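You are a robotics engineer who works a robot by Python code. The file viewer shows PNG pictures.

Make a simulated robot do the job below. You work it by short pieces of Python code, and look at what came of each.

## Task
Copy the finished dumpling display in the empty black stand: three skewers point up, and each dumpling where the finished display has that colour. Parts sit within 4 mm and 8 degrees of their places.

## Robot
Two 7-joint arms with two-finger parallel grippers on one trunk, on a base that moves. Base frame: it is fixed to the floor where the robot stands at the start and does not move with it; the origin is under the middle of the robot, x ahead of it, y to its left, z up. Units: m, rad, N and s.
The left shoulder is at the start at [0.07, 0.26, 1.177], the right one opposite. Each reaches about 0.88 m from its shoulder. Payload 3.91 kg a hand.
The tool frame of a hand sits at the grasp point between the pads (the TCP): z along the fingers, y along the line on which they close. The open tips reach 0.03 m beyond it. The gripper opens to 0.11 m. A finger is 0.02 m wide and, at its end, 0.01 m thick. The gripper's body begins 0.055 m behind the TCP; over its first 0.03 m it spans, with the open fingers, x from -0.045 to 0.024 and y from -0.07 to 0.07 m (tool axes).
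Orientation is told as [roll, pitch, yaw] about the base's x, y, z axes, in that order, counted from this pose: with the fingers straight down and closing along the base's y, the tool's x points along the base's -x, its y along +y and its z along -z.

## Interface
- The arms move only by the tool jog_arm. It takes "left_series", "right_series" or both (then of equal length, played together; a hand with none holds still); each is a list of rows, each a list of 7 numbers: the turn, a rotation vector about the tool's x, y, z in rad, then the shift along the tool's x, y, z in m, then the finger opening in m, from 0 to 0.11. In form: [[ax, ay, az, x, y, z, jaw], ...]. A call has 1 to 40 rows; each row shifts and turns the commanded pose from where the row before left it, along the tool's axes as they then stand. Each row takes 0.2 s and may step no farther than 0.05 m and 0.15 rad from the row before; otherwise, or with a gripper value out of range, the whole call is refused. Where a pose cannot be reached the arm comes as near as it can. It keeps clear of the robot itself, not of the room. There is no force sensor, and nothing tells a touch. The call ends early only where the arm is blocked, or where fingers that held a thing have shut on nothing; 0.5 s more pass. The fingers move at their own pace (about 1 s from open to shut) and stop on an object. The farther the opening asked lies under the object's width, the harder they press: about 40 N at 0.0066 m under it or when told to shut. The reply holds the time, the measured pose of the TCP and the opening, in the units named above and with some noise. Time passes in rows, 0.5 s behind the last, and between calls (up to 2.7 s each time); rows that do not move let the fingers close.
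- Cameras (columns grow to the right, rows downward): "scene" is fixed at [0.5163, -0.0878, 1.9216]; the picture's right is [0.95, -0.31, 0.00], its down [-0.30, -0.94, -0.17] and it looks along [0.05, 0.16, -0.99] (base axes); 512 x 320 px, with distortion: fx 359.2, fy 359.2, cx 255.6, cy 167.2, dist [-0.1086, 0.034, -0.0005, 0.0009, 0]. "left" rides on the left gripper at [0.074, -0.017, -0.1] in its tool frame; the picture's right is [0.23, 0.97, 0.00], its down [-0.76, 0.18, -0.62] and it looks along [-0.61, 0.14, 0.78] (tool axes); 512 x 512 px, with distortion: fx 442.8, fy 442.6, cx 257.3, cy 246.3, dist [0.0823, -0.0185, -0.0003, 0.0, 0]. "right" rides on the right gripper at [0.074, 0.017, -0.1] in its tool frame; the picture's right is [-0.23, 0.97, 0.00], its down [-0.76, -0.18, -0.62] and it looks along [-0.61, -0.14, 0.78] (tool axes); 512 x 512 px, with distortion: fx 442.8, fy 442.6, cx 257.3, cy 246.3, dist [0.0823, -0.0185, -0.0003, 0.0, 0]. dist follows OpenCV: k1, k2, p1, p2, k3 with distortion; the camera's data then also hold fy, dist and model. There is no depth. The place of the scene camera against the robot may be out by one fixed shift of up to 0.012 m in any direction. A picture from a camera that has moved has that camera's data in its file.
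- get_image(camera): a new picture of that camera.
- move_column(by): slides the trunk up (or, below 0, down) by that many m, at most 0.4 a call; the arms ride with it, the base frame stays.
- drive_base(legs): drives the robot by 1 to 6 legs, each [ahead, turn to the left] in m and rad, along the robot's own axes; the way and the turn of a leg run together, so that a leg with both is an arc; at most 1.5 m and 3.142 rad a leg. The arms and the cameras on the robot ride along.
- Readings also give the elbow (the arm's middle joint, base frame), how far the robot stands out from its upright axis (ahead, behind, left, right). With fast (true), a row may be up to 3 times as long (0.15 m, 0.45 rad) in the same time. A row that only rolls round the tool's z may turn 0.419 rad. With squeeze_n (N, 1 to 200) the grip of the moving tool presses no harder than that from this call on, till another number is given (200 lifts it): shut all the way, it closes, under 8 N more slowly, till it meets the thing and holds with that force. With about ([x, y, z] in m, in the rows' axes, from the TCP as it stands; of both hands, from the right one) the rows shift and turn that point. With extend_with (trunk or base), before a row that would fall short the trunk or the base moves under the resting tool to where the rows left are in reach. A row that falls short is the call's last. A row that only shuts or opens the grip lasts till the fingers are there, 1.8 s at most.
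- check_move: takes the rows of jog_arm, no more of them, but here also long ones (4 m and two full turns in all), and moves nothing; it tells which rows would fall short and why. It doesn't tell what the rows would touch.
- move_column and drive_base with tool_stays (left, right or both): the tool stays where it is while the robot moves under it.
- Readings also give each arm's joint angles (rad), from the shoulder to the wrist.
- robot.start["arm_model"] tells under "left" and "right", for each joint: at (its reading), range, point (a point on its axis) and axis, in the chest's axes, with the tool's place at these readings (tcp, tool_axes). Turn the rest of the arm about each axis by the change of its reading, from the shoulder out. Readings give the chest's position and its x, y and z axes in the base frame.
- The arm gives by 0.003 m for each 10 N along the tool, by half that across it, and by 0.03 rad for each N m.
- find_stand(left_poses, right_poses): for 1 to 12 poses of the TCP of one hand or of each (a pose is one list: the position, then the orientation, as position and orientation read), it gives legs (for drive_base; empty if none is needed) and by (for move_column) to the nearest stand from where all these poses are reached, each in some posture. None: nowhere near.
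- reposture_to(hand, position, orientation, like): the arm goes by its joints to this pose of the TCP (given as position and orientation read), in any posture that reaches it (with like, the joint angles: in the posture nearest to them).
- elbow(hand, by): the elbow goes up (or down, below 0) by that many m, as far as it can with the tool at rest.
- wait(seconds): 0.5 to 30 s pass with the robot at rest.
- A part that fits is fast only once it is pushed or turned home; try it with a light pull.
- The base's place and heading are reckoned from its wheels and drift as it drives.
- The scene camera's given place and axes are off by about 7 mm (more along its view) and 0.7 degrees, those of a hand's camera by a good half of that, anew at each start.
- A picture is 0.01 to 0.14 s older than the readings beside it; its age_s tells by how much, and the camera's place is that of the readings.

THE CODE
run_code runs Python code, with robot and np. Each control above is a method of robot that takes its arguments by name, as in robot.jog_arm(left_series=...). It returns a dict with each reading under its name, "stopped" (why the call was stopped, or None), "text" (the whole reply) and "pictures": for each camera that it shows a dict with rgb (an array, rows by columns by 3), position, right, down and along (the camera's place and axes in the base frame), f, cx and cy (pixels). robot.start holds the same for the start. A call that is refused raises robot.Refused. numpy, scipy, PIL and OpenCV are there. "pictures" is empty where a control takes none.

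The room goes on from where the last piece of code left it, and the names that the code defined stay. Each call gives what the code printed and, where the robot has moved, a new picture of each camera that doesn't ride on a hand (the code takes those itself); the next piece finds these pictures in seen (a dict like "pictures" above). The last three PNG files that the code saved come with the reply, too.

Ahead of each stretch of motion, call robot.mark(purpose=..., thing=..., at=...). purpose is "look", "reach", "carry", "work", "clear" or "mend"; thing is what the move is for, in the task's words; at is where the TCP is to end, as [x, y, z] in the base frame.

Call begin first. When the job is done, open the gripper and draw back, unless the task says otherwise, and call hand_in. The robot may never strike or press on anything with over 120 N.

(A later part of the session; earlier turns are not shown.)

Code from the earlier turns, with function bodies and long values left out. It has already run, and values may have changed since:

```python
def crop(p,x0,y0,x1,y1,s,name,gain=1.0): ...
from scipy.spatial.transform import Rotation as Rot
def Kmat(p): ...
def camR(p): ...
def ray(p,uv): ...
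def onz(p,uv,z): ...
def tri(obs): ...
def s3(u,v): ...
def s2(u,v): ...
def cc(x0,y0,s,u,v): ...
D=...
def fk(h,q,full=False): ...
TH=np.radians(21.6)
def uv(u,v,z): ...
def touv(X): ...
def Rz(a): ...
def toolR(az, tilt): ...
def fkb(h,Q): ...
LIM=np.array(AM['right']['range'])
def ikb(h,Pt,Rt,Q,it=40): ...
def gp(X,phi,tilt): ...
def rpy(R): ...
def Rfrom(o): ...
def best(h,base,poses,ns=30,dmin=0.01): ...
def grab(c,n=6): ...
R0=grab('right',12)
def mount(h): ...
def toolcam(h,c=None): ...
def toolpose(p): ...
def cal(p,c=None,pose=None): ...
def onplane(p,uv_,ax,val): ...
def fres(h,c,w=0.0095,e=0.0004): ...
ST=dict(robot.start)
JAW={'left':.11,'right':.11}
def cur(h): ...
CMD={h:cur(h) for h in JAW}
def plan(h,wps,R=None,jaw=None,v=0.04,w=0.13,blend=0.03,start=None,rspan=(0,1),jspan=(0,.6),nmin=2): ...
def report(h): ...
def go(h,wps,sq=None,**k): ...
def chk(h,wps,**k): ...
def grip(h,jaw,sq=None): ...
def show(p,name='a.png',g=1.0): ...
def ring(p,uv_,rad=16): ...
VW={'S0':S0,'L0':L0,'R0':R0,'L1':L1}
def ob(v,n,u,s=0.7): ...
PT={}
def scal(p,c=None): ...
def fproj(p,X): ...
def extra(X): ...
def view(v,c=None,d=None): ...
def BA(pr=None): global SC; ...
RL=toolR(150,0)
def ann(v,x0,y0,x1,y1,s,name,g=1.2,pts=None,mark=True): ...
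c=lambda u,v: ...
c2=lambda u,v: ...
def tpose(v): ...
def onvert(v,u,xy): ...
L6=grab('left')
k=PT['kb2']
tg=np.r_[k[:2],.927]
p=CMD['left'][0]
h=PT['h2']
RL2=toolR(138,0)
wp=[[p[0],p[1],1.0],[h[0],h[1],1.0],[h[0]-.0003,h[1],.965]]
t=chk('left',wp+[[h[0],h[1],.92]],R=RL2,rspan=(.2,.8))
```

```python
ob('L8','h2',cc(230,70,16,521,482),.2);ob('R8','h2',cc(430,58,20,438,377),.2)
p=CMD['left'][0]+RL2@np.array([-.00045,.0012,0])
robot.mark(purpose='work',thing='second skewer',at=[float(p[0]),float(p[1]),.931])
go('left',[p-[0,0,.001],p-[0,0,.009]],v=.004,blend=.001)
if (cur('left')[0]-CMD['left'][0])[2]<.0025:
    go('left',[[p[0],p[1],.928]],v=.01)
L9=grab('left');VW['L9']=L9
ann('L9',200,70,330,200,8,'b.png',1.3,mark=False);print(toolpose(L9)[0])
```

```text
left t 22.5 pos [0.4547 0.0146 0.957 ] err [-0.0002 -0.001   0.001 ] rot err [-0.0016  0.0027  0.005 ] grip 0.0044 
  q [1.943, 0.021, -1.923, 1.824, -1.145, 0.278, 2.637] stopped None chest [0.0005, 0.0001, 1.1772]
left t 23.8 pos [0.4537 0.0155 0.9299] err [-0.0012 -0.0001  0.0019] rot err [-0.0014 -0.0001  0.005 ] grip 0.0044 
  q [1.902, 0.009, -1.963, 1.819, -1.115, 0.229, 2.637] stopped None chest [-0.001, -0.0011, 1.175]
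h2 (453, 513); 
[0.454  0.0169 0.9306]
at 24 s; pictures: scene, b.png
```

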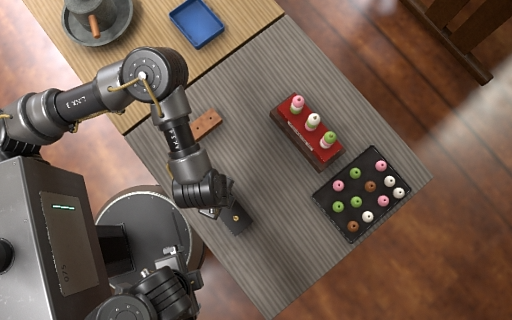

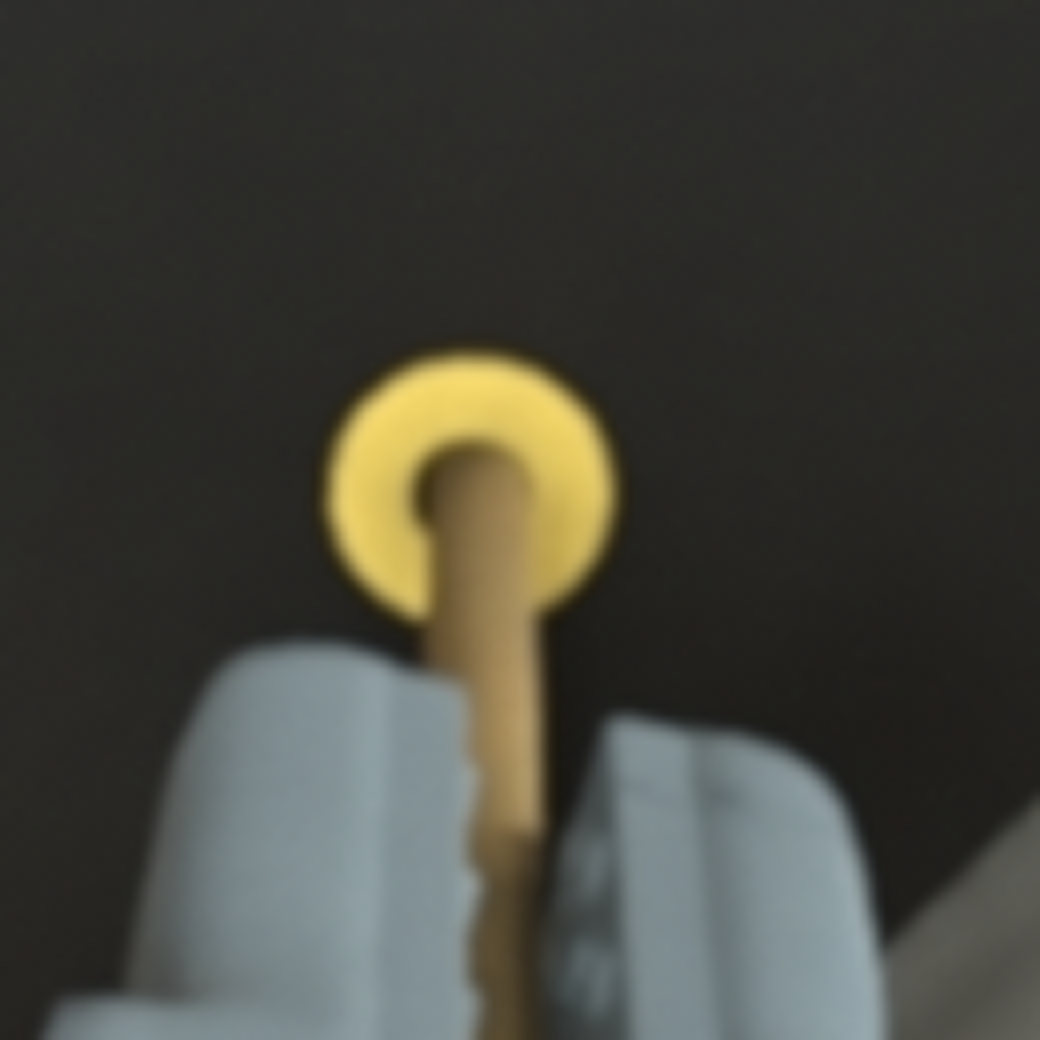

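```python
p=CMD['left'][0]
robot.mark(purpose='clear',thing='second skewer',at=[float(p[0]),float(p[1]),1.02])
grip('left',.026)
k=PT['kt3']+(PT['kb2']-PT['kt2']);tg=np.r_[k[:2],.927]
wp=[[p[0],p[1],1.025],[k[0]-.001,k[1]-.003,1.025],tg]
t=chk('left',wp,blend=.025,R=RL,rspan=(.2,.8))
if 'every row' in t:
    robot.mark(purpose='reach',thing='third skewer',at=tg.tolist())
    go('left',wp,blend=.025,R=RL,rspan=(.2,.8))
    L10=grab('left');VW['L10']=L10;R10=grab('right');VW['R10']=R10
    ann('L10',150,80,380,350,4,'b.png');ann('R10',340,50,512,250,5,'c.png',1.4,mark=False)
```

```text
left t 24.5 pos [0.4552 0.0155 0.9288] err [ 0.0003 -0.0001  0.0008] rot err [-0.0001  0.0014  0.005 ] grip 0.0262 
  q [1.899, 0.009, -1.965, 1.819, -1.114, 0.227, 2.637] stopped None chest [-0.0005, -0.0011, 1.1749]
12 every row is in reach
left t 27.6 pos [0.3994 0.2303 0.9274] err [-0.0003  0.0008  0.0004] rot err [ 0.0027  0.0007 -0.0004] grip 0.0262 
  q [1.93, 0.592, -2.03, 2.33, -1.19, 0.047, 2.726] stopped None chest [-0.0004, 0.0, 1.1769]
kb1 (911, 780); kb2 (698, 526); kt3 (309, 1018); rc2 (844, 966); 
h2 (557, 134); h3 (220, 337); sc4 (113, 573); e1 (254, 391);
at 28 s; pictures: scene, b.png, c.png
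```

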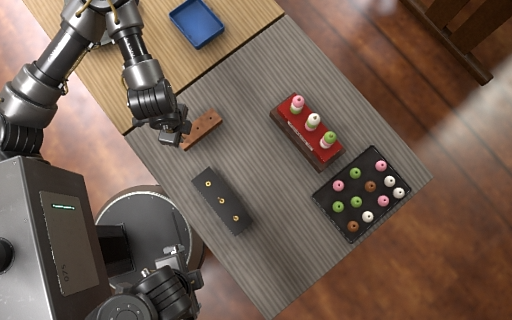

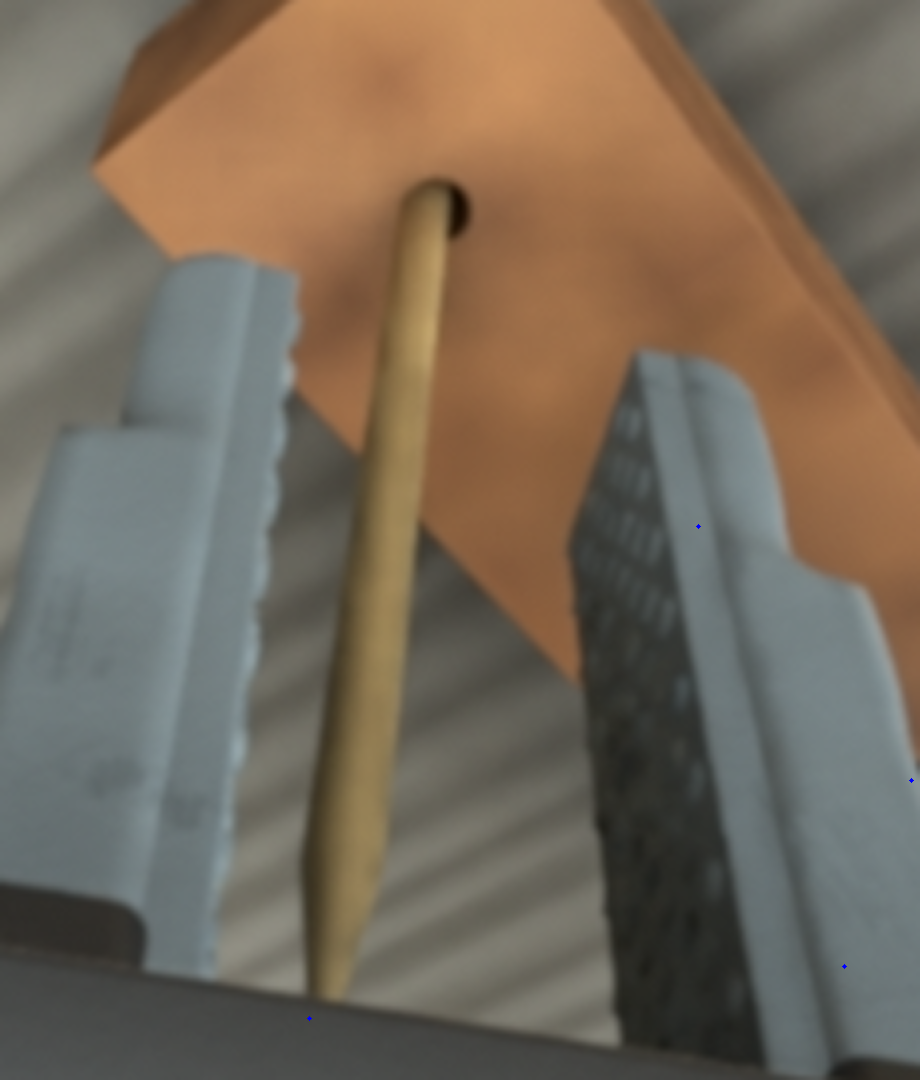

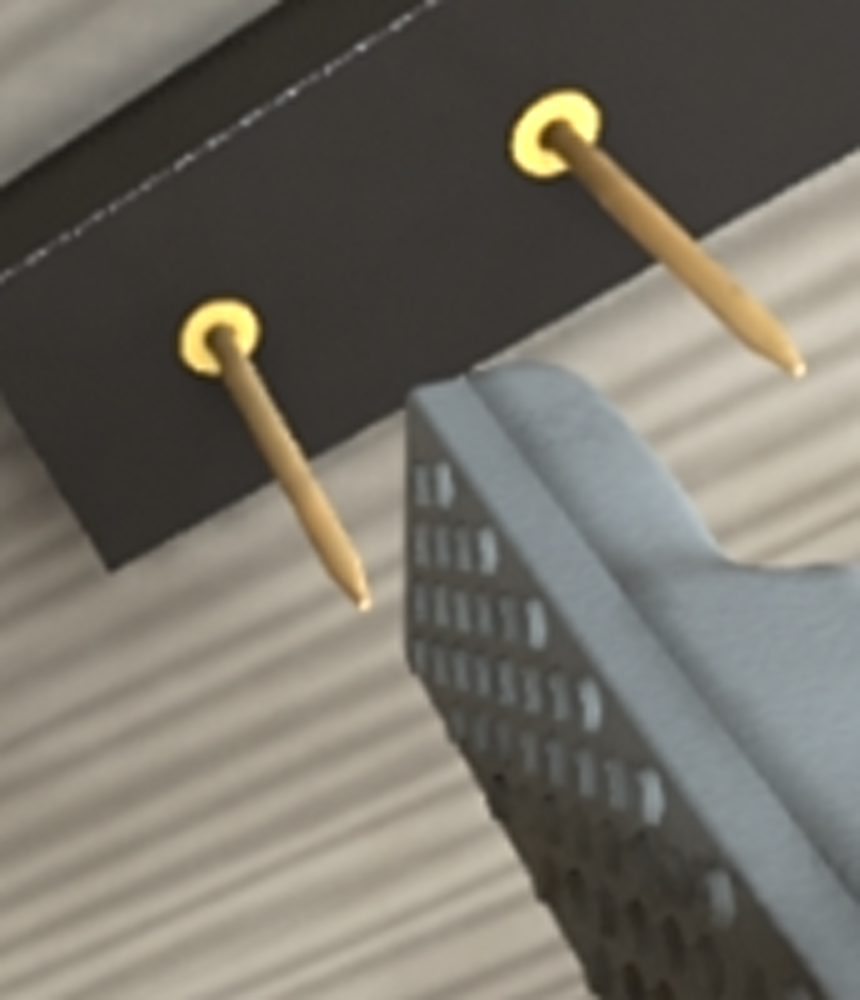

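```python
print('tip2 at .9655',onz(view('R10'),cc(340,50,5,799,369),.9655)-PT['h2'])
grip('left',0,sq=20)
p=CMD['left'][0];h=PT['h1']
wp=[[p[0],p[1],1.0],[h[0],h[1],1.0],[h[0]+.0004,h[1]+.0003,.965]]
t=chk('left',wp+[[h[0],h[1],.92]],R=RL2,rspan=(.2,.8))
if 'every row' in t and ST['left_grip_width']>.001:
    robot.mark(purpose='carry',thing='third skewer',at=[float(h[0]),float(h[1]),.93])
    go('left',wp,blend=.025,R=RL2,rspan=(.2,.85))
    L11=grab('left');VW['L11']=L11
    ann('L11',230,70,290,130,16,'b.png',1.1,mark=False);show(L11)
```

```text
tip2 at .9655 [-0.0008 -0.0005  0.1056]
left t 28.9 pos [0.399  0.2301 0.9281] err [-0.0007  0.0006  0.0011] rot err [ 0.0027  0.0007 -0.0004] grip 0.0039 
  q [1.929, 0.59, -2.028, 2.328, -1.19, 0.047, 2.726] stopped None chest [-0.0004, 0.0, 1.1769]
10 every row is in reach
left t 31.2 pos [0.43   0.0744 0.9646] err [-0.0003 -0.0013 -0.0004] rot err [-0.0008  0.0021  0.001 ] grip 0.004 
  q [1.969, 0.178, -1.911, 2.047, -1.157, 0.229, 2.69] stopped None chest [0.0001, -0.0008, 1.1772]
h1 (467, 440);
at 31 s; pictures: scene, b.png, a.png
```

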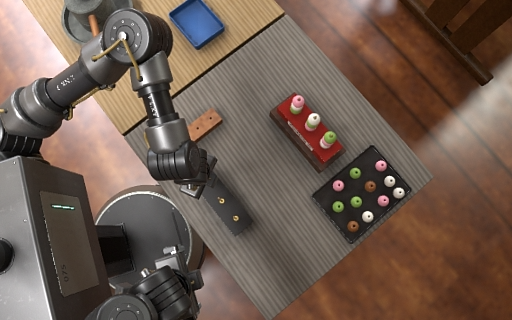

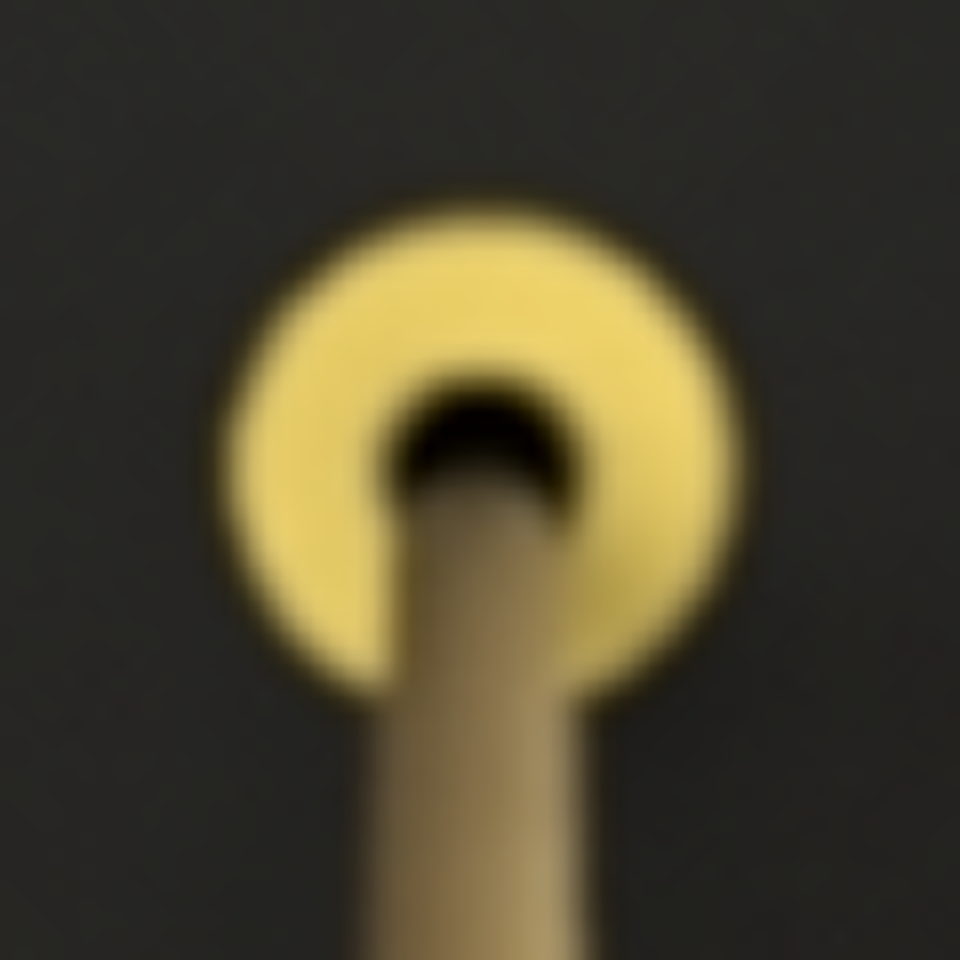

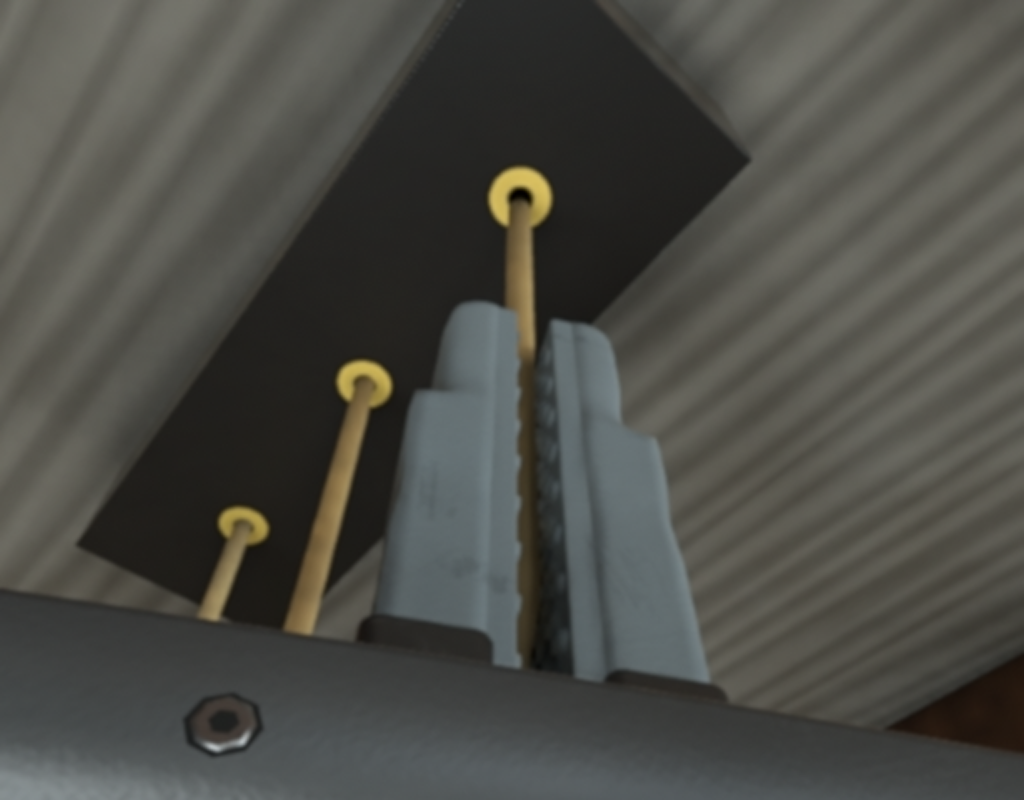

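```python
ob('L11','h1',cc(230,70,16,482,461),.2);ob('L11','h2',s2(364,384),.5);ob('L11','h3',s2(243,525),.5);ob('L11','sc1',s2(752,159),.8);ob('L11','sc3',s2(76,545),.8)
p=CMD['left'][0]+RL2@np.array([.00075,.00005,0])
robot.mark(purpose='work',thing='third skewer',at=[float(p[0]),float(p[1]),.931])
go('left',[p-[0,0,.001],p-[0,0,.009]],v=.004,blend=.001)
if (cur('left')[0]-CMD['left'][0])[2]<.0025:
    go('left',[[p[0],p[1],.928]],v=.01)
L12=grab('left');VW['L12']=L12
ann('L12',200,70,330,200,8,'b.png',1.3,mark=False);print(toolpose(L12)[0])
```

```text
left t 32.3 pos [0.4296 0.0766 0.9565] err [-0.0002  0.0004  0.0005] rot err [-0.0008  0.0021  0.001 ] grip 0.004 
  q [1.951, 0.178, -1.92, 2.049, -1.154, 0.208, 2.688] stopped None chest [0.0003, -0.0003, 1.1772]
left t 33.5 pos [0.4289 0.0759 0.9308] err [-0.0009 -0.0003  0.0028] rot err [-0.0015  0.0013  0.001 ] grip 0.004 
  q [1.894, 0.168, -1.946, 2.039, -1.147, 0.145, 2.681] stopped None chest [-0.0001, -0.0003, 1.1773]
h1 (500, 519); 
[0.4289 0.075  0.9294]
at 34 s; pictures: scene, b.png
```

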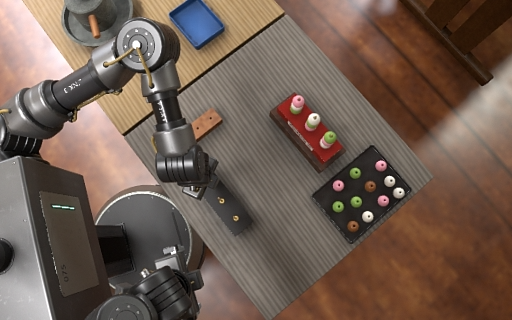

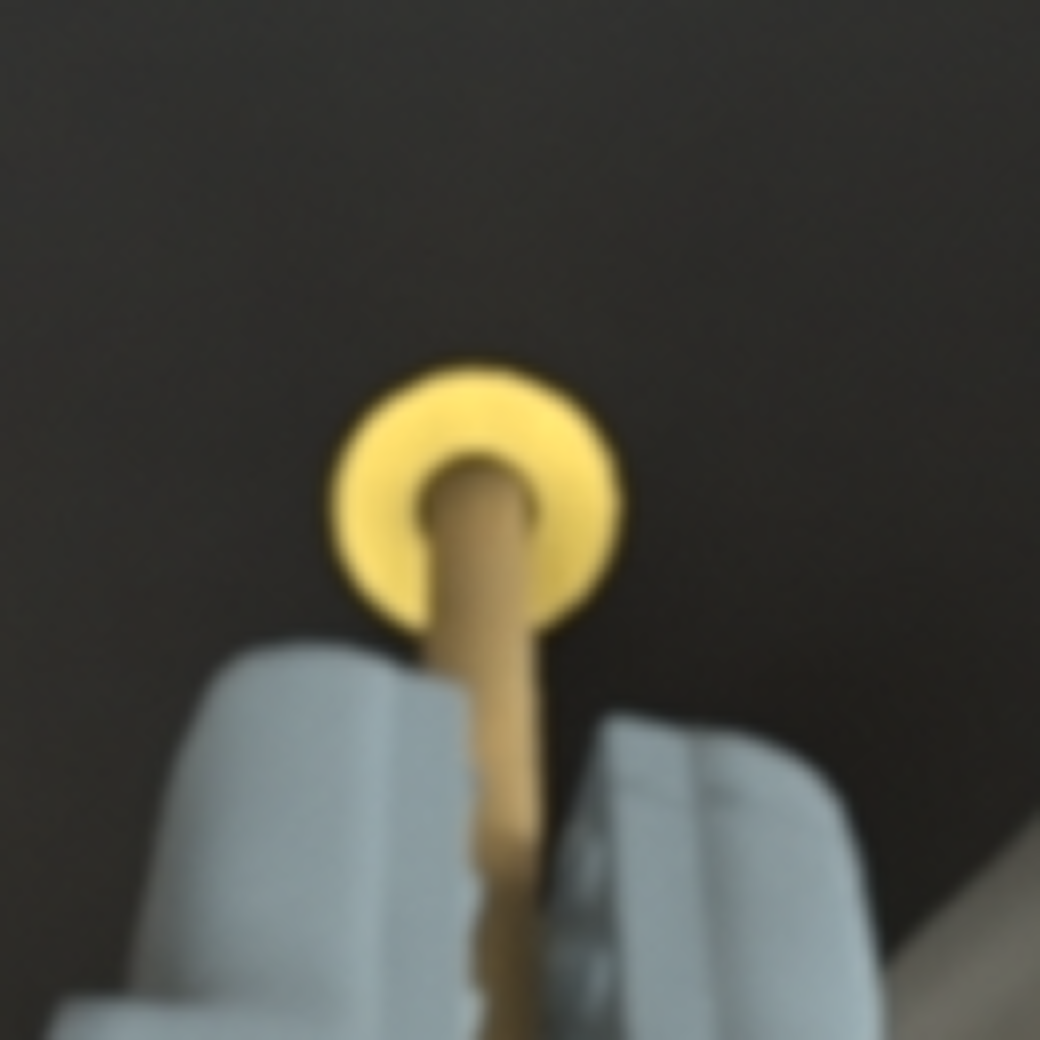

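```python
ob('L12','h1',cc(200,70,8,476,506),.2)
BA(['h1','h2','h3','g3','pb1'])
sv=view('S0');DP={k:onz(sv,cc(305,135,9,*c),.836) for k,c in D.items()}
for k in DP: print(k,DP[k],touv(DP[k]))
print('tray',[touv(onz(sv,cc(305,135,9,*c),.83)) for c in [(60,555),(603,88),(962,490),(415,985)]],touv(PT['h1']),touv(PT['h3']),touv(PT['tc2']))
print('leg',touv(onz(view('R0'),s2(425,15),0)))
def follow(h,q,path,base):
    bx,by,bh,dz=base;Rb=Rz(bh);Q=np.array([q],float);out=[];mid=LIM.mean(1);hr=(LIM[:,1]-LIM[:,0])/2
    for p,R in path:
        Pt=Rb.T@(p-np.array([bx,by,1.1765+dz]));Rt=Rb.T@R
        T0,R0_,_,_=fkb(h,Q);T0=T0[0];R0_=R0_[0];rv=Rot.from_matrix(R0_.T@Rt).as_rotvec();n=int(max(np.linalg.norm(Pt-T0)/.015,np.linalg.norm(rv)/.06))+1;wm=9;we=0
        for f in list(np.linspace(0,1,n+1)[1:])+[1,1]:
            T,R_,pts,axs=fkb(h,Q);e=np.r_[T0+f*(Pt-T0)-T[0],.3*Rot.from_matrix(R0_@Rot.from_rotvec(rv*f).as_matrix()@R_[0].T).as_rotvec()]
            J=np.c_[np.cross(axs[0],T[0]-pts[0]),.3*axs[0]].T;Jp=J.T@np.linalg.inv(J@J.T+2e-5*np.eye(6));x=(Q[0]-mid)
            g=-np.sign(x)*np.exp(-(hr-np.abs(x))/.15)*.25
            Q[0]=np.clip(Q[0]+Jp@e+(np.eye(7)-Jp@J)@g,LIM[:,0],LIM[:,1]);wm=min(wm,(hr-np.abs(Q[0]-mid)).min())
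        out.append((wm,np.linalg.norm(e),Q[0].copy()))
    return out
up=lambda X,z:np.r_[X[:2],z]
def cyc(d,phi,tilt,hn,z,phs): return [gp(up(DP[d],.95),phi,tilt),gp(DP[d],phi,tilt),gp(up(DP[d],.95),phi,tilt),gp(up(PT[hn],1.0),phs,tilt),gp(up(PT[hn],z),phs,tilt),gp(up(PT[hn],1.0),phs,tilt)]
path=cyc('g1',105,26,'h1',.875,180)+cyc('p1',110,26,'h2',.875,180)+cyc('w3',120,26,'h3',.875,180)+cyc('w1',115,0,'h1',.905,135)+cyc('p2',160,0,'h3',.905,135)+cyc('w2',100,0,'h2',.935,135)
for bu,bv,hd in [(-0.245,0.22,35),(-0.245,0.22,42),(-0.265,0.17,45),(-0.28,0.12,45),(-0.28,0.12,55),(-0.29,0.06,52)]:
  for dz in [0,.08,.15]:
    b=uv(bu,bv,0);base=(b[0],b[1],TH+np.radians(hd),dz);o=follow('right',ST['right_joint angles'],path,base);Qs=np.array([x[2] for x in o])
    print(bu,bv,hd,dz,np.array([x[0] for x in o]).reshape(-1,6).min(1).round(2),'err',round(max(x[1] for x in o),4),'elbow',Qs[:,3].min().round(2),Qs[:,3].max().round(2),'q5',Qs[:,4].min().round(2),'q7',Qs[:,6].min().round(2),'q2',Qs[:,1].min().round(2),'q6',Qs[:,5].min().round(2),Qs[:,5].max().round(2))
```

```text
g3 [ 0.7785 -0.1038  0.8365] [0.0016 0.0009 0.0029]
h1 [0.4298 0.0751 0.8593] [0.0003 0.0003 0.0007]
h2 [0.454  0.015  0.8594] [0.0004 0.0003 0.0007]
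h3 [ 0.4783 -0.0453  0.8593] [0.0004 0.0003 0.0007]
pb1 [0.671  0.2297 0.8183] [0.0013 0.0007 0.002 ]
cost 51.5 cal [-0.0018 -0.0008  0.0017  0.0058  0.0053 -0.0085] [ 0.0039  0.0015 -0.0021  0.0018 -0.0004 -0.0056] [ 0.0038 -0.0002 -0.0155 -0.0034 -0.0044  0.007 ]
p1 [ 0.8    -0.0447  0.836 ] [0.4205 0.1678 0.836 ]
g1 [ 0.8628 -0.0243  0.836 ] [0.4864 0.1636 0.836 ]
p2 [ 0.9474 -0.0272  0.836 ] [0.564  0.1297 0.836 ]
b1 [ 0.8931 -0.0761  0.836 ] [0.4955 0.1043 0.836 ]
w1 [ 0.9559 -0.0804  0.836 ] [0.5523 0.0772 0.836 ]
w2 [ 0.9703 -0.1226  0.836 ] [0.5502 0.0327 0.836 ]
p3 [ 0.916  -0.1299  0.836 ] [0.497  0.0459 0.836 ]
g2 [ 0.8358 -0.1075  0.836 ] [0.4306 0.0962 0.836 ]
g3 [ 0.7787 -0.1039  0.836 ] [0.3789 0.1206 0.836 ]
w3 [ 0.8536 -0.1598  0.836 ] [0.428 0.041 0.836]
b2 [ 0.802  -0.1728  0.836 ] [0.3752 0.048  0.836 ]
tray [array([0.3373, 0.1936, 0.83  ]), array([0.5888, 0.1964, 0.83  ]), array([0.5921, 0.0131, 0.83  ]), array([0.3364, 0.0102, 0.83  ])] [0.1204 0.4155 0.8593] [0.1212 0.2857 0.8593] [ 0.0039 -0.0068  0.8181]
leg [0.0447 0.0506 0.    ]
-0.245 0.22 35 0 [0.16 0.36 0.14 0.14 0.   0.02] err 0.1366 elbow 0.97 2.5 q5 -1.33 q7 -3.0 q2 0.05 q6 -0.04 0.84
-0.245 0.22 35 0.08 [0.16 0.4  0.17 0.23 0.   0.02] err 0.1037 elbow 0.83 2.5 q5 -1.22 q7 -3.0 q2 0.03 q6 -0.25 0.72
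-0.245 0.22 35 0.15 [0.16 0.28 0.17 0.26 0.   0.09] err 0.0899 elbow 0.58 2.43 q5 -1.1 q7 -3.0 q2 0.02 q6 -0.39 0.76
-0.245 0.22 42 0 [0.16 0.24 0.   0.09 0.   0.  ] err 0.1267 elbow 1.1 2.51 q5 -1.47 q7 -3.0 q2 0.17 q6 -0.11 0.67
-0.245 0.22 42 0.08 [0.16 0.3  0.09 0.14 0.   0.  ] err 0.1012 elbow 0.99 2.51 q5 -1.28 q7 -3.0 q2 0.15 q6 -0.34 0.57
-0.245 0.22 42 0.15 [0.16 0.31 0.11 0.23 0.   0.  ] err 0.0856 elbow 0.81 2.51 q5 -1.12 q7 -3.0 q2 0.15 q6 -0.47 0.6
-0.265 0.17 45 0 [0.16 0.28 0.   0.11 0.   0.03] err 0.1388 elbow 0.98 2.48 q5 -1.47 q7 -3.0 q2 0.18 q6 -0.03 0.79
-0.265 0.17 45 0.08 [0.16 0.42 0.16 0.21 0.   0.04] err 0.1014 elbow 0.86 2.48 q5 -1.27 q7 -3.0 q2 0.17 q6 -0.24 0.67
-0.265 0.17 45 0.15 [0.16 0.3  0.19 0.28 0.   0.11] err 0.0818 elbow 0.64 2.41 q5 -1.12 q7 -3.0 q2 0.16 q6 -0.37 0.71
-0.28 0.12 45 0 [0.16 0.37 0.11 0.12 0.   0.09] err 0.17 elbow 0.8 2.29 q5 -1.36 q7 -3.0 q2 0.11 q6 0.06 0.97
-0.28 0.12 45 0.08 [0.16 0.38 0.27 0.22 0.   0.2 ] err 0.1133 elbow 0.63 2.28 q5 -1.24 q7 -3.0 q2 0.1 q6 -0.13 0.82
-0.28 0.12 45 0.15 [0.16 0.28 0.27 0.19 0.   0.29] err 0.088 elbow 0.24 2.22 q5 -1.12 q7 -3.0 q2 0.09 q6 -0.26 1.0
-0.28 0.12 55 0 [0.15 0.17 0.   0.02 0.   0.  ] err 0.1495 elbow 0.95 2.47 q5 -1.47 q7 -3.0 q2 0.33 q6 -0.01 0.73
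-0.28 0.12 55 0.08 [0.16 0.38 0.14 0.15 0.   0.05] err 0.1078 elbow 0.88 2.46 q5 -1.33 q7 -3.0 q2 0.32 q6 -0.23 0.61
-0.28 0.12 55 0.15 [0.17 0.31 0.2  0.27 0.   0.12] err 0.0809 elbow 0.68 2.39 q5 -1.14 q7 -3.0 q2 0.31 q6 -0.36 0.68
-0.29 0.06 52 0 [0.16 0.35 0.06 0.11 0.   0.07] err 0.1798 elbow 0.75 2.19 q5 -1.4 q7 -3.0 q2 0.16 q6 0.1 0.99
-0.29 0.06 52 0.08 [0.16 0.39 0.31 0.22 0.   0.18] err 0.11 elbow 0.58 2.19 q5 -1.26 q7 -3.0 q2 0.15 q6 -0.08 0.83
-0.29 0.06 52 0.15 [0.16 0.29 0.29 0.21 0.   0.28] err 0.0901 elbow 0.17 2.13 q5 -1.13 q7 -3.0 q2 0.14 q6 -0.2 1.06
at 34 s; pictures: none, as the robot has not moved
```

```python
path=cyc('g1',105,26,'h1',.875,180)+cyc('p1',110,26,'h2',.875,180)+cyc('w3',120,26,'h3',.875,180)+cyc('w1',105,0,'h1',.905,120)+cyc('w2',100,0,'h3',.935,120)+cyc('p2',15,0,'h1',.935,60)
for bu,bv,hd in [(-0.28,0.16,40),(-0.28,0.16,46),(-0.29,0.13,44),(-0.29,0.13,50),(-0.30,0.10,50),(-0.30,0.10,55)]:
  for dz in [0,.06]:
    b=uv(bu,bv,0);base=(b[0],b[1],TH+np.radians(hd),dz);o=follow('right',ST['right_joint angles'],path,base);Qs=np.array([x[2] for x in o])
    print(bu,bv,hd,dz,round(np.hypot(bu-.045,bv-.05),3),np.array([x[0] for x in o]).reshape(-1,6).min(1).round(2),'err',round(max(x[1] for x in o),4),'elbow',Qs[:,3].min().round(2),Qs[:,3].max().round(2),'q5',Qs[:,4].min().round(2),'q7',Qs[:,6].min().round(2),'q6',Qs[:,5].min().round(2),Qs[:,5].max().round(2))
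def emu(h,path,base):
    bx,by,bh,dz=base;Rb=Rz(bh);p,Rc=CMD[h];rows=[]
    for P_,R in path:
        pn=Rb.T@(P_-np.array([bx,by,dz]));Rn=Rb.T@R
        rows.append([float(x) for x in np.r_[Rot.from_matrix(Rc.T@Rn).as_rotvec(),Rc.T@(pn-p),JAW[h]]]);p,Rc=pn,Rn
    return robot.check_move(**{h+'_series':rows})['text']
RP=toolR(83,-25)
chk('left',[up(CMD['left'][0],1.02),[.46,.17,1.09]],R=RP,rspan=(.35,1),blend=.02)
crop(R0,140,0,260,130,7,'a.png',1.6)
```

```text
-0.28 0.16 40 0 0.343 [0.16 0.38 0.16 0.11 0.11 0.  ] err 0.0211 elbow 0.42 2.33 q5 -1.34 q7 -2.8 q6 0.13 0.9
-0.28 0.16 40 0.06 0.343 [0.16 0.38 0.21 0.19 0.18 0.01] err 0.0008 elbow 0.35 2.33 q5 -1.25 q7 -2.79 q6 -0.03 0.88
-0.28 0.16 46 0 0.343 [0.16 0.28 0.   0.09 0.05 0.09] err 0.003 elbow 0.68 2.44 q5 -1.47 q7 -2.87 q6 0.09 0.69
-0.28 0.16 46 0.06 0.343 [0.16 0.4  0.14 0.17 0.07 0.09] err 0.0001 elbow 0.55 2.44 q5 -1.29 q7 -2.86 q6 -0.09 0.58
-0.29 0.13 44 0 0.344 [0.16 0.36 0.13 0.1  0.09 0.  ] err 0.0472 elbow 0.41 2.29 q5 -1.35 q7 -2.79 q6 0.15 0.94
-0.29 0.13 44 0.06 0.344 [0.16 0.38 0.22 0.19 0.17 0.  ] err 0.0116 elbow 0.34 2.29 q5 -1.26 q7 -2.78 q6 -0.01 0.91
-0.29 0.13 50 0 0.344 [0.16 0.26 0.   0.08 0.03 0.08] err 0.0235 elbow 0.63 2.39 q5 -1.47 q7 -2.87 q6 0.11 0.71
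-0.29 0.13 50 0.06 0.344 [0.16 0.39 0.14 0.16 0.11 0.13] err 0.0001 elbow 0.49 2.4 q5 -1.32 q7 -2.85 q6 -0.06 0.63
-0.3 0.1 50 0 0.349 [0.16 0.32 0.03 0.09 0.06 0.  ] err 0.0433 elbow 0.41 2.28 q5 -1.42 q7 -2.8 q6 0.15 0.92
-0.3 0.1 50 0.06 0.349 [0.16 0.39 0.21 0.17 0.14 0.02] err 0.001 elbow 0.34 2.28 q5 -1.29 q7 -2.79 q6 -0.01 0.89
-0.3 0.1 55 0 0.349 [0.16 0.21 0.   0.05 0.   0.05] err 0.0581 elbow 0.57 2.36 q5 -1.47 q7 -2.88 q6 0.12 0.71
-0.3 0.1 55 0.06 0.349 [0.16 0.36 0.1  0.14 0.07 0.14] err 0.0002 elbow 0.45 2.37 q5 -1.37 q7 -2.86 q6 -0.05 0.67
15 every row is in reach
at 34 s; pictures: scene, a.png
```

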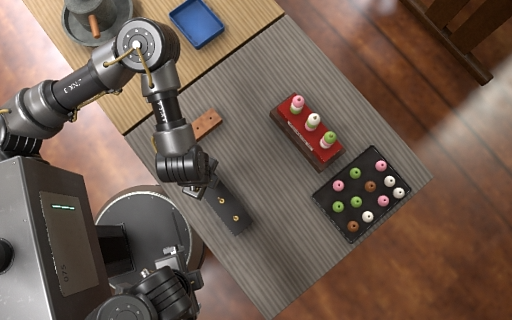

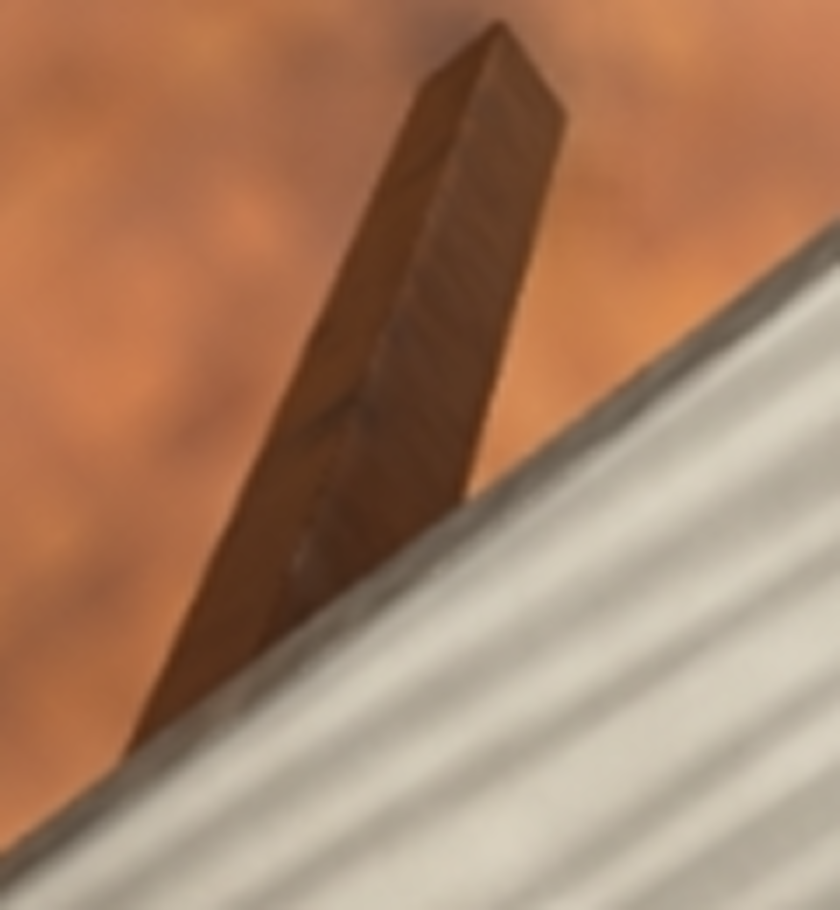

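```python
robot.mark(purpose='clear',thing='third skewer',at=[.46,.17,1.09])
grip('left',.026)
go('left',[up(CMD['left'][0],1.02),[.46,.17,1.09]],R=RP,rspan=(.38,1),blend=.02,jaw=.11,jspan=(.45,1),w=.145)
for c in [(498,15),(570,118),(420,85)]: print('leg',touv(onz(view('R0'),cc(140,0,7,*c),0)))
b=uv(-.275,.16,0);base=(b[0],b[1],TH+np.radians(42),.07);print(base)
for pa in [cyc('g1',105,26,'h1',.875,180)+cyc('p1',110,26,'h2',.875,180),cyc('w3',120,26,'h3',.875,180)+cyc('w1',105,0,'h1',.905,120),cyc('w2',100,0,'h3',.935,120)+cyc('p2',15,26,'h1',.935,70)]: print(emu('right',pa,base))
S1=grab('scene');crop(S1,185,160,260,245,10,'a.png')
```

```text
left t 34.3 pos [0.4287 0.0757 0.9281] err [-0.0011 -0.0005  0.0001] rot err [-0.0008  0.0021  0.001 ] grip 0.026 
  q [1.892, 0.166, -1.948, 2.039, -1.145, 0.141, 2.681] stopped None chest [0.0001, 0.0007, 1.1767]
left t 37.8 pos [0.4583 0.1717 1.0917] err [-0.0017  0.0017  0.0017] rot err [0.0015 0.0016 0.0021] grip 0.1094 
  q [2.124, 0.721, -1.826, 2.044, -1.021, 0.548, 1.391] stopped None chest [-0.0011, 0.0005, 1.1765]
leg [0.0331 0.055  0.    ]
leg [0.0735 0.0564 0.    ]
leg [0.0344 0.0176 0.    ]
(np.float64(0.1562115379511824), np.float64(-0.3079700142461662), np.float64(1.1100294042683936), 0.07)
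every row is in reach
every row is in reach
every row is in reach
at 38 s; pictures: scene, a.png
```

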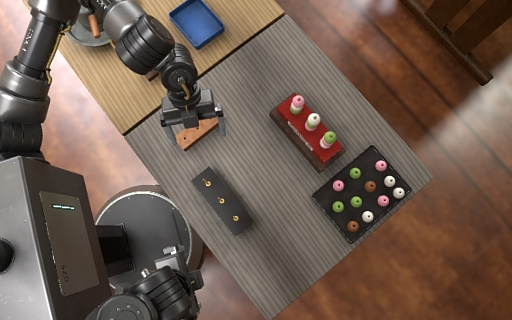

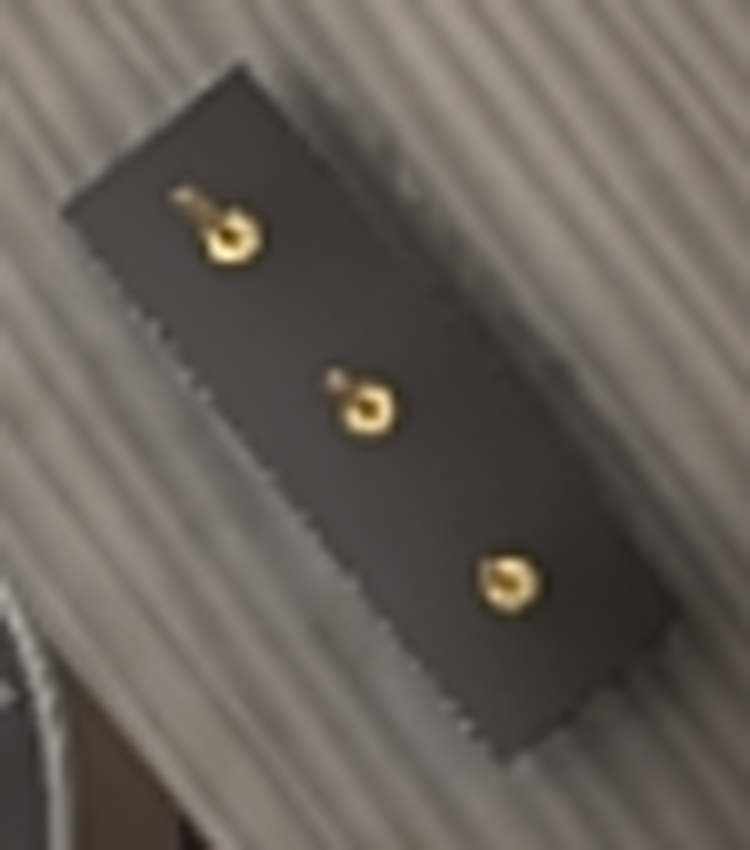

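```python
L13=grab('left');VW['L13']=L13;VW['S1']=S1;ann('L13',0,0,512,400,2,'a.png',1.3)
robot.mark(purpose='reach',thing='green dumpling',at=[float(x) for x in DP['g1']+[0,0,.02]])
r=robot.move_column(by=.07);ST.update(r)
r=robot.drive_base(legs=[[0,-1.105]]);ST.update(r);print(r['text'])
show(grab('right',3),'b.png');show(grab('left',3),'c.png')
```

```text
h1 (479, 8); h2 (530, 159); h3 (567, 268); sc3 (520, 327); sc4 (652, 314); tc2 (513, 492); e1 (564, 308); 
time: 42.6
left_position: [0.3537, -0.338, 1.1595]
left_orientation: [0.0, -0.436, -2.806]
left_grip_width: 0.1094
left_joint angles: [2.136, 0.719, -1.845, 2.047, -1.005, 0.55, 1.395]
left_elbow: [0.586, -0.0872, 1.4022]
right_position: [0.0282, -0.3854, 1.2453]
right_orientation: [0.001, -0.002, -1.118]
right_grip_width: 0.1097
right_joint angles: [2.384, 0.442, -1.587, 2.213, -1.351, 0.782, -2.857]
right_elbow: [-0.2148, -0.4565, 1.5045]
trunk travel left (down, up): [-0.757, 0.183]
robot x, y, heading: [0.0009, -0.0008, -1.119]
stands out: [0.533, 0.284, 0.561, 0.453]
chest position: [0.0016, 0.0001, 1.2478]
chest axes: [[0.4368, -0.8996, -0.0002], [0.8996, 0.4368, -0.0006], [0.0006, 0.0001, 1.0]]
at 43 s; pictures: scene, a.png, b.png, c.png
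```

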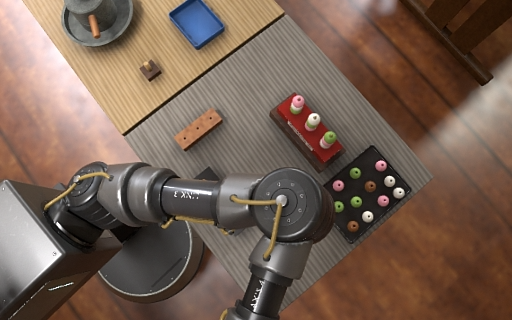

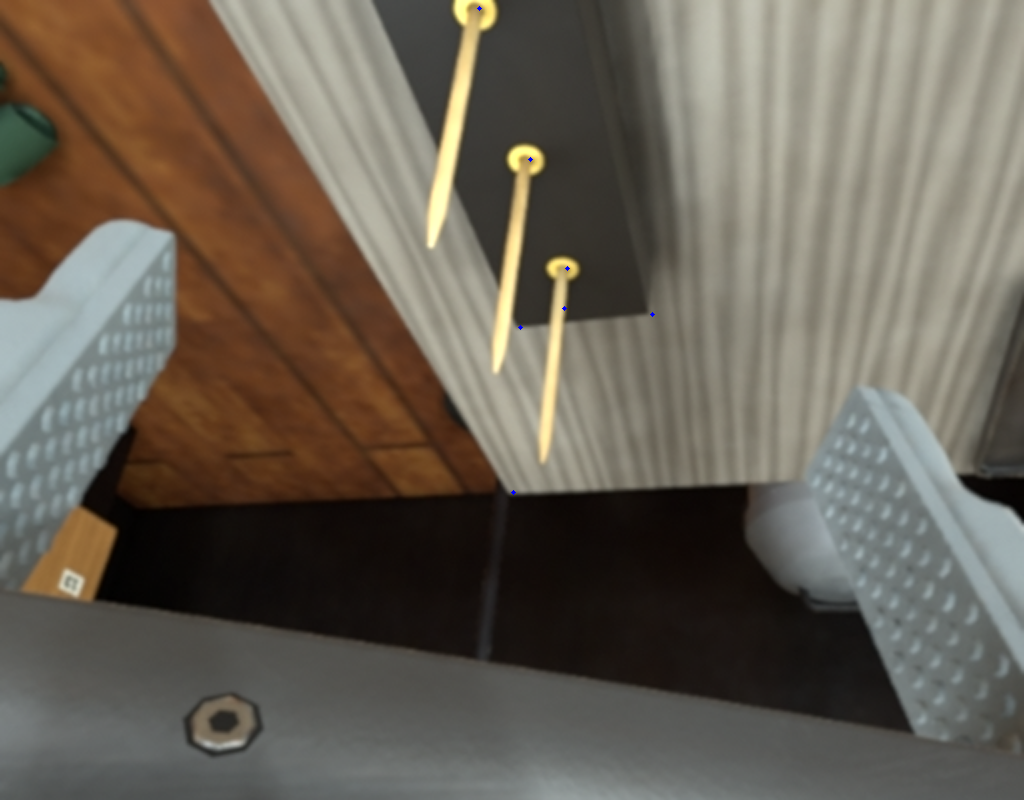

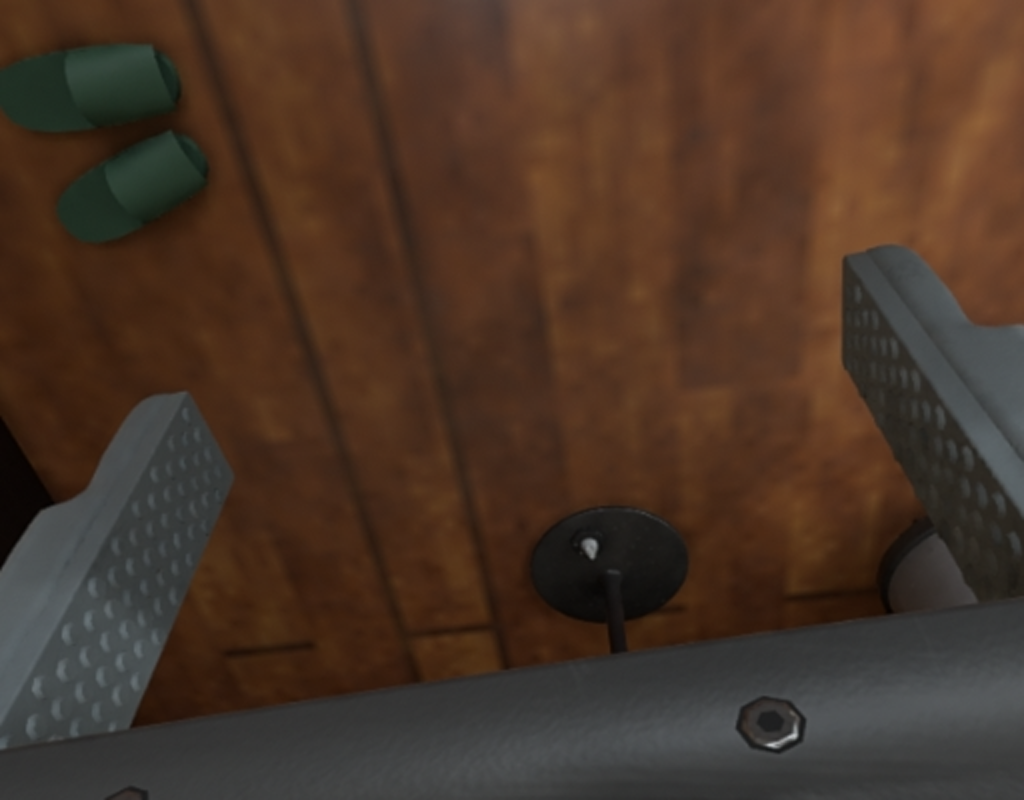

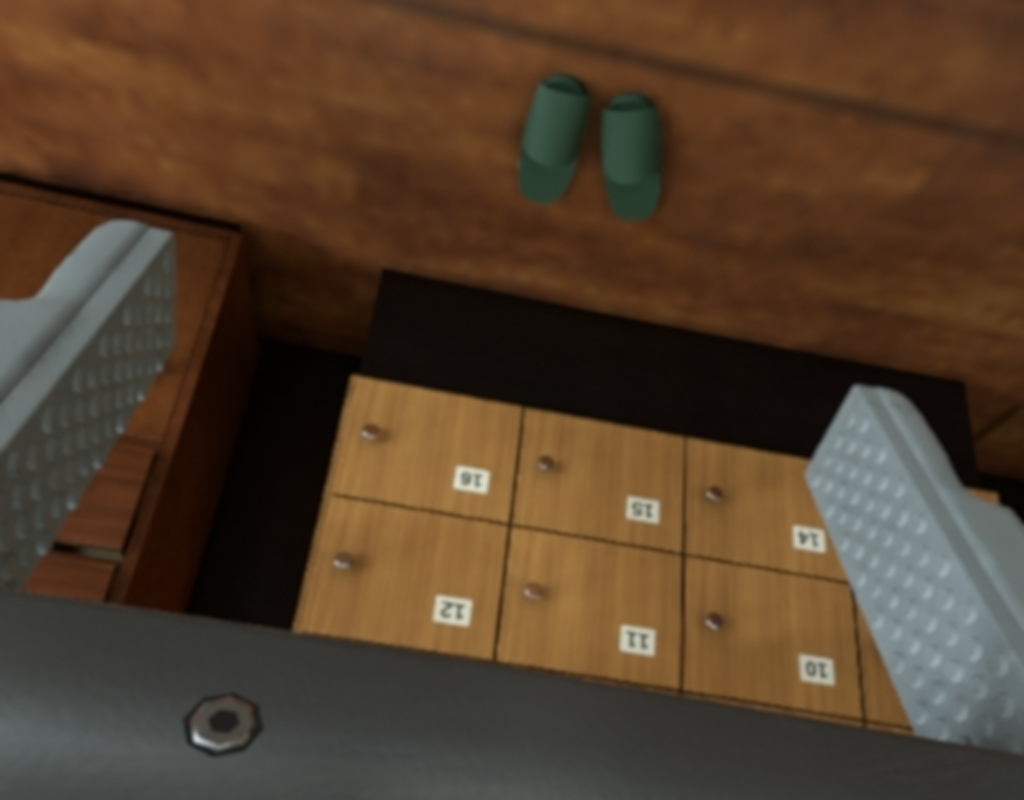

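```python
r=robot.drive_base(legs=[[.345,0],[0,2.225]]);ST.update(r);print(r['text'])
CMD={h:cur(h) for h in JAW}
L14=grab('left');R14=grab('right');VW['L14']=L14;VW['R14']=R14
ann('L14',0,0,512,400,2,'a.png',1.1);ann('R14',0,0,512,400,2,'b.png',1.1)
crop(L13,195,0,315,245,5,'c.png',.9)
```

```text
time: 50.2
left_position: [0.1931, 0.1757, 1.16]
left_orientation: [-0.002, -0.432, -0.556]
left_grip_width: 0.1094
left_joint angles: [2.133, 0.717, -1.843, 2.046, -1.005, 0.548, 1.395]
left_elbow: [-0.1487, 0.1943, 1.3989]
right_position: [0.4368, -0.0482, 1.2457]
right_orientation: [0.002, -0.001, 1.134]
right_grip_width: 0.1097
right_joint angles: [2.384, 0.443, -1.587, 2.215, -1.351, 0.78, -2.855]
right_elbow: [0.6442, -0.1939, 1.5024]
trunk travel left (down, up): [-0.757, 0.183]
robot x, y, heading: [0.1528, -0.3111, 1.133]
stands out: [0.533, 0.284, 0.559, 0.455]
chest position: [0.1531, -0.3116, 1.246]
chest axes: [[0.4227, 0.9063, -0.0002], [-0.9063, 0.4227, 0.0004], [0.0004, 0.0, 1.0]]
g3 (479, 498); h1 (544, 219); h2 (460, 267); h3 (388, 307); kb1 (926, 230); kb2 (888, 170); kt1 (935, 400); kt2 (893, 347); kt3 (845, 284); mp (822, 623); pb1 (851, 377); pb2 (905, 437); pt2 (909, 491); rc1 (995, 237); rc2 (896, 276); rt2 (889, 537); sc1 (640, 226); sc3 (308, 299); sc4 (388, 355); tc2 (28, 317); sb1 (645, 177); e1 (383, 338); mg (817, 548); rt1 (849, 500); 
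g3 (13, 285); h1 (659, 184); h2 (559, 121); h3 (449, 51); kb1 (728, 457); kb2 (777, 404); kt1 (762, 558); kt2 (820, 501); kt3 (888, 438); mp (380, 696); pb1 (494, 513); pb2 (437, 590); pt2 (431, 633); rc1 (734, 496); rc2 (677, 468); rt2 (422, 658); sc1 (678, 270); sc4 (347, 72); tc1 (564, 781); sb1 (671, 246); e1 (446, 66); mg (390, 626); rt1 (465, 601);
at 50 s; pictures: scene, a.png, b.png, c.png
```

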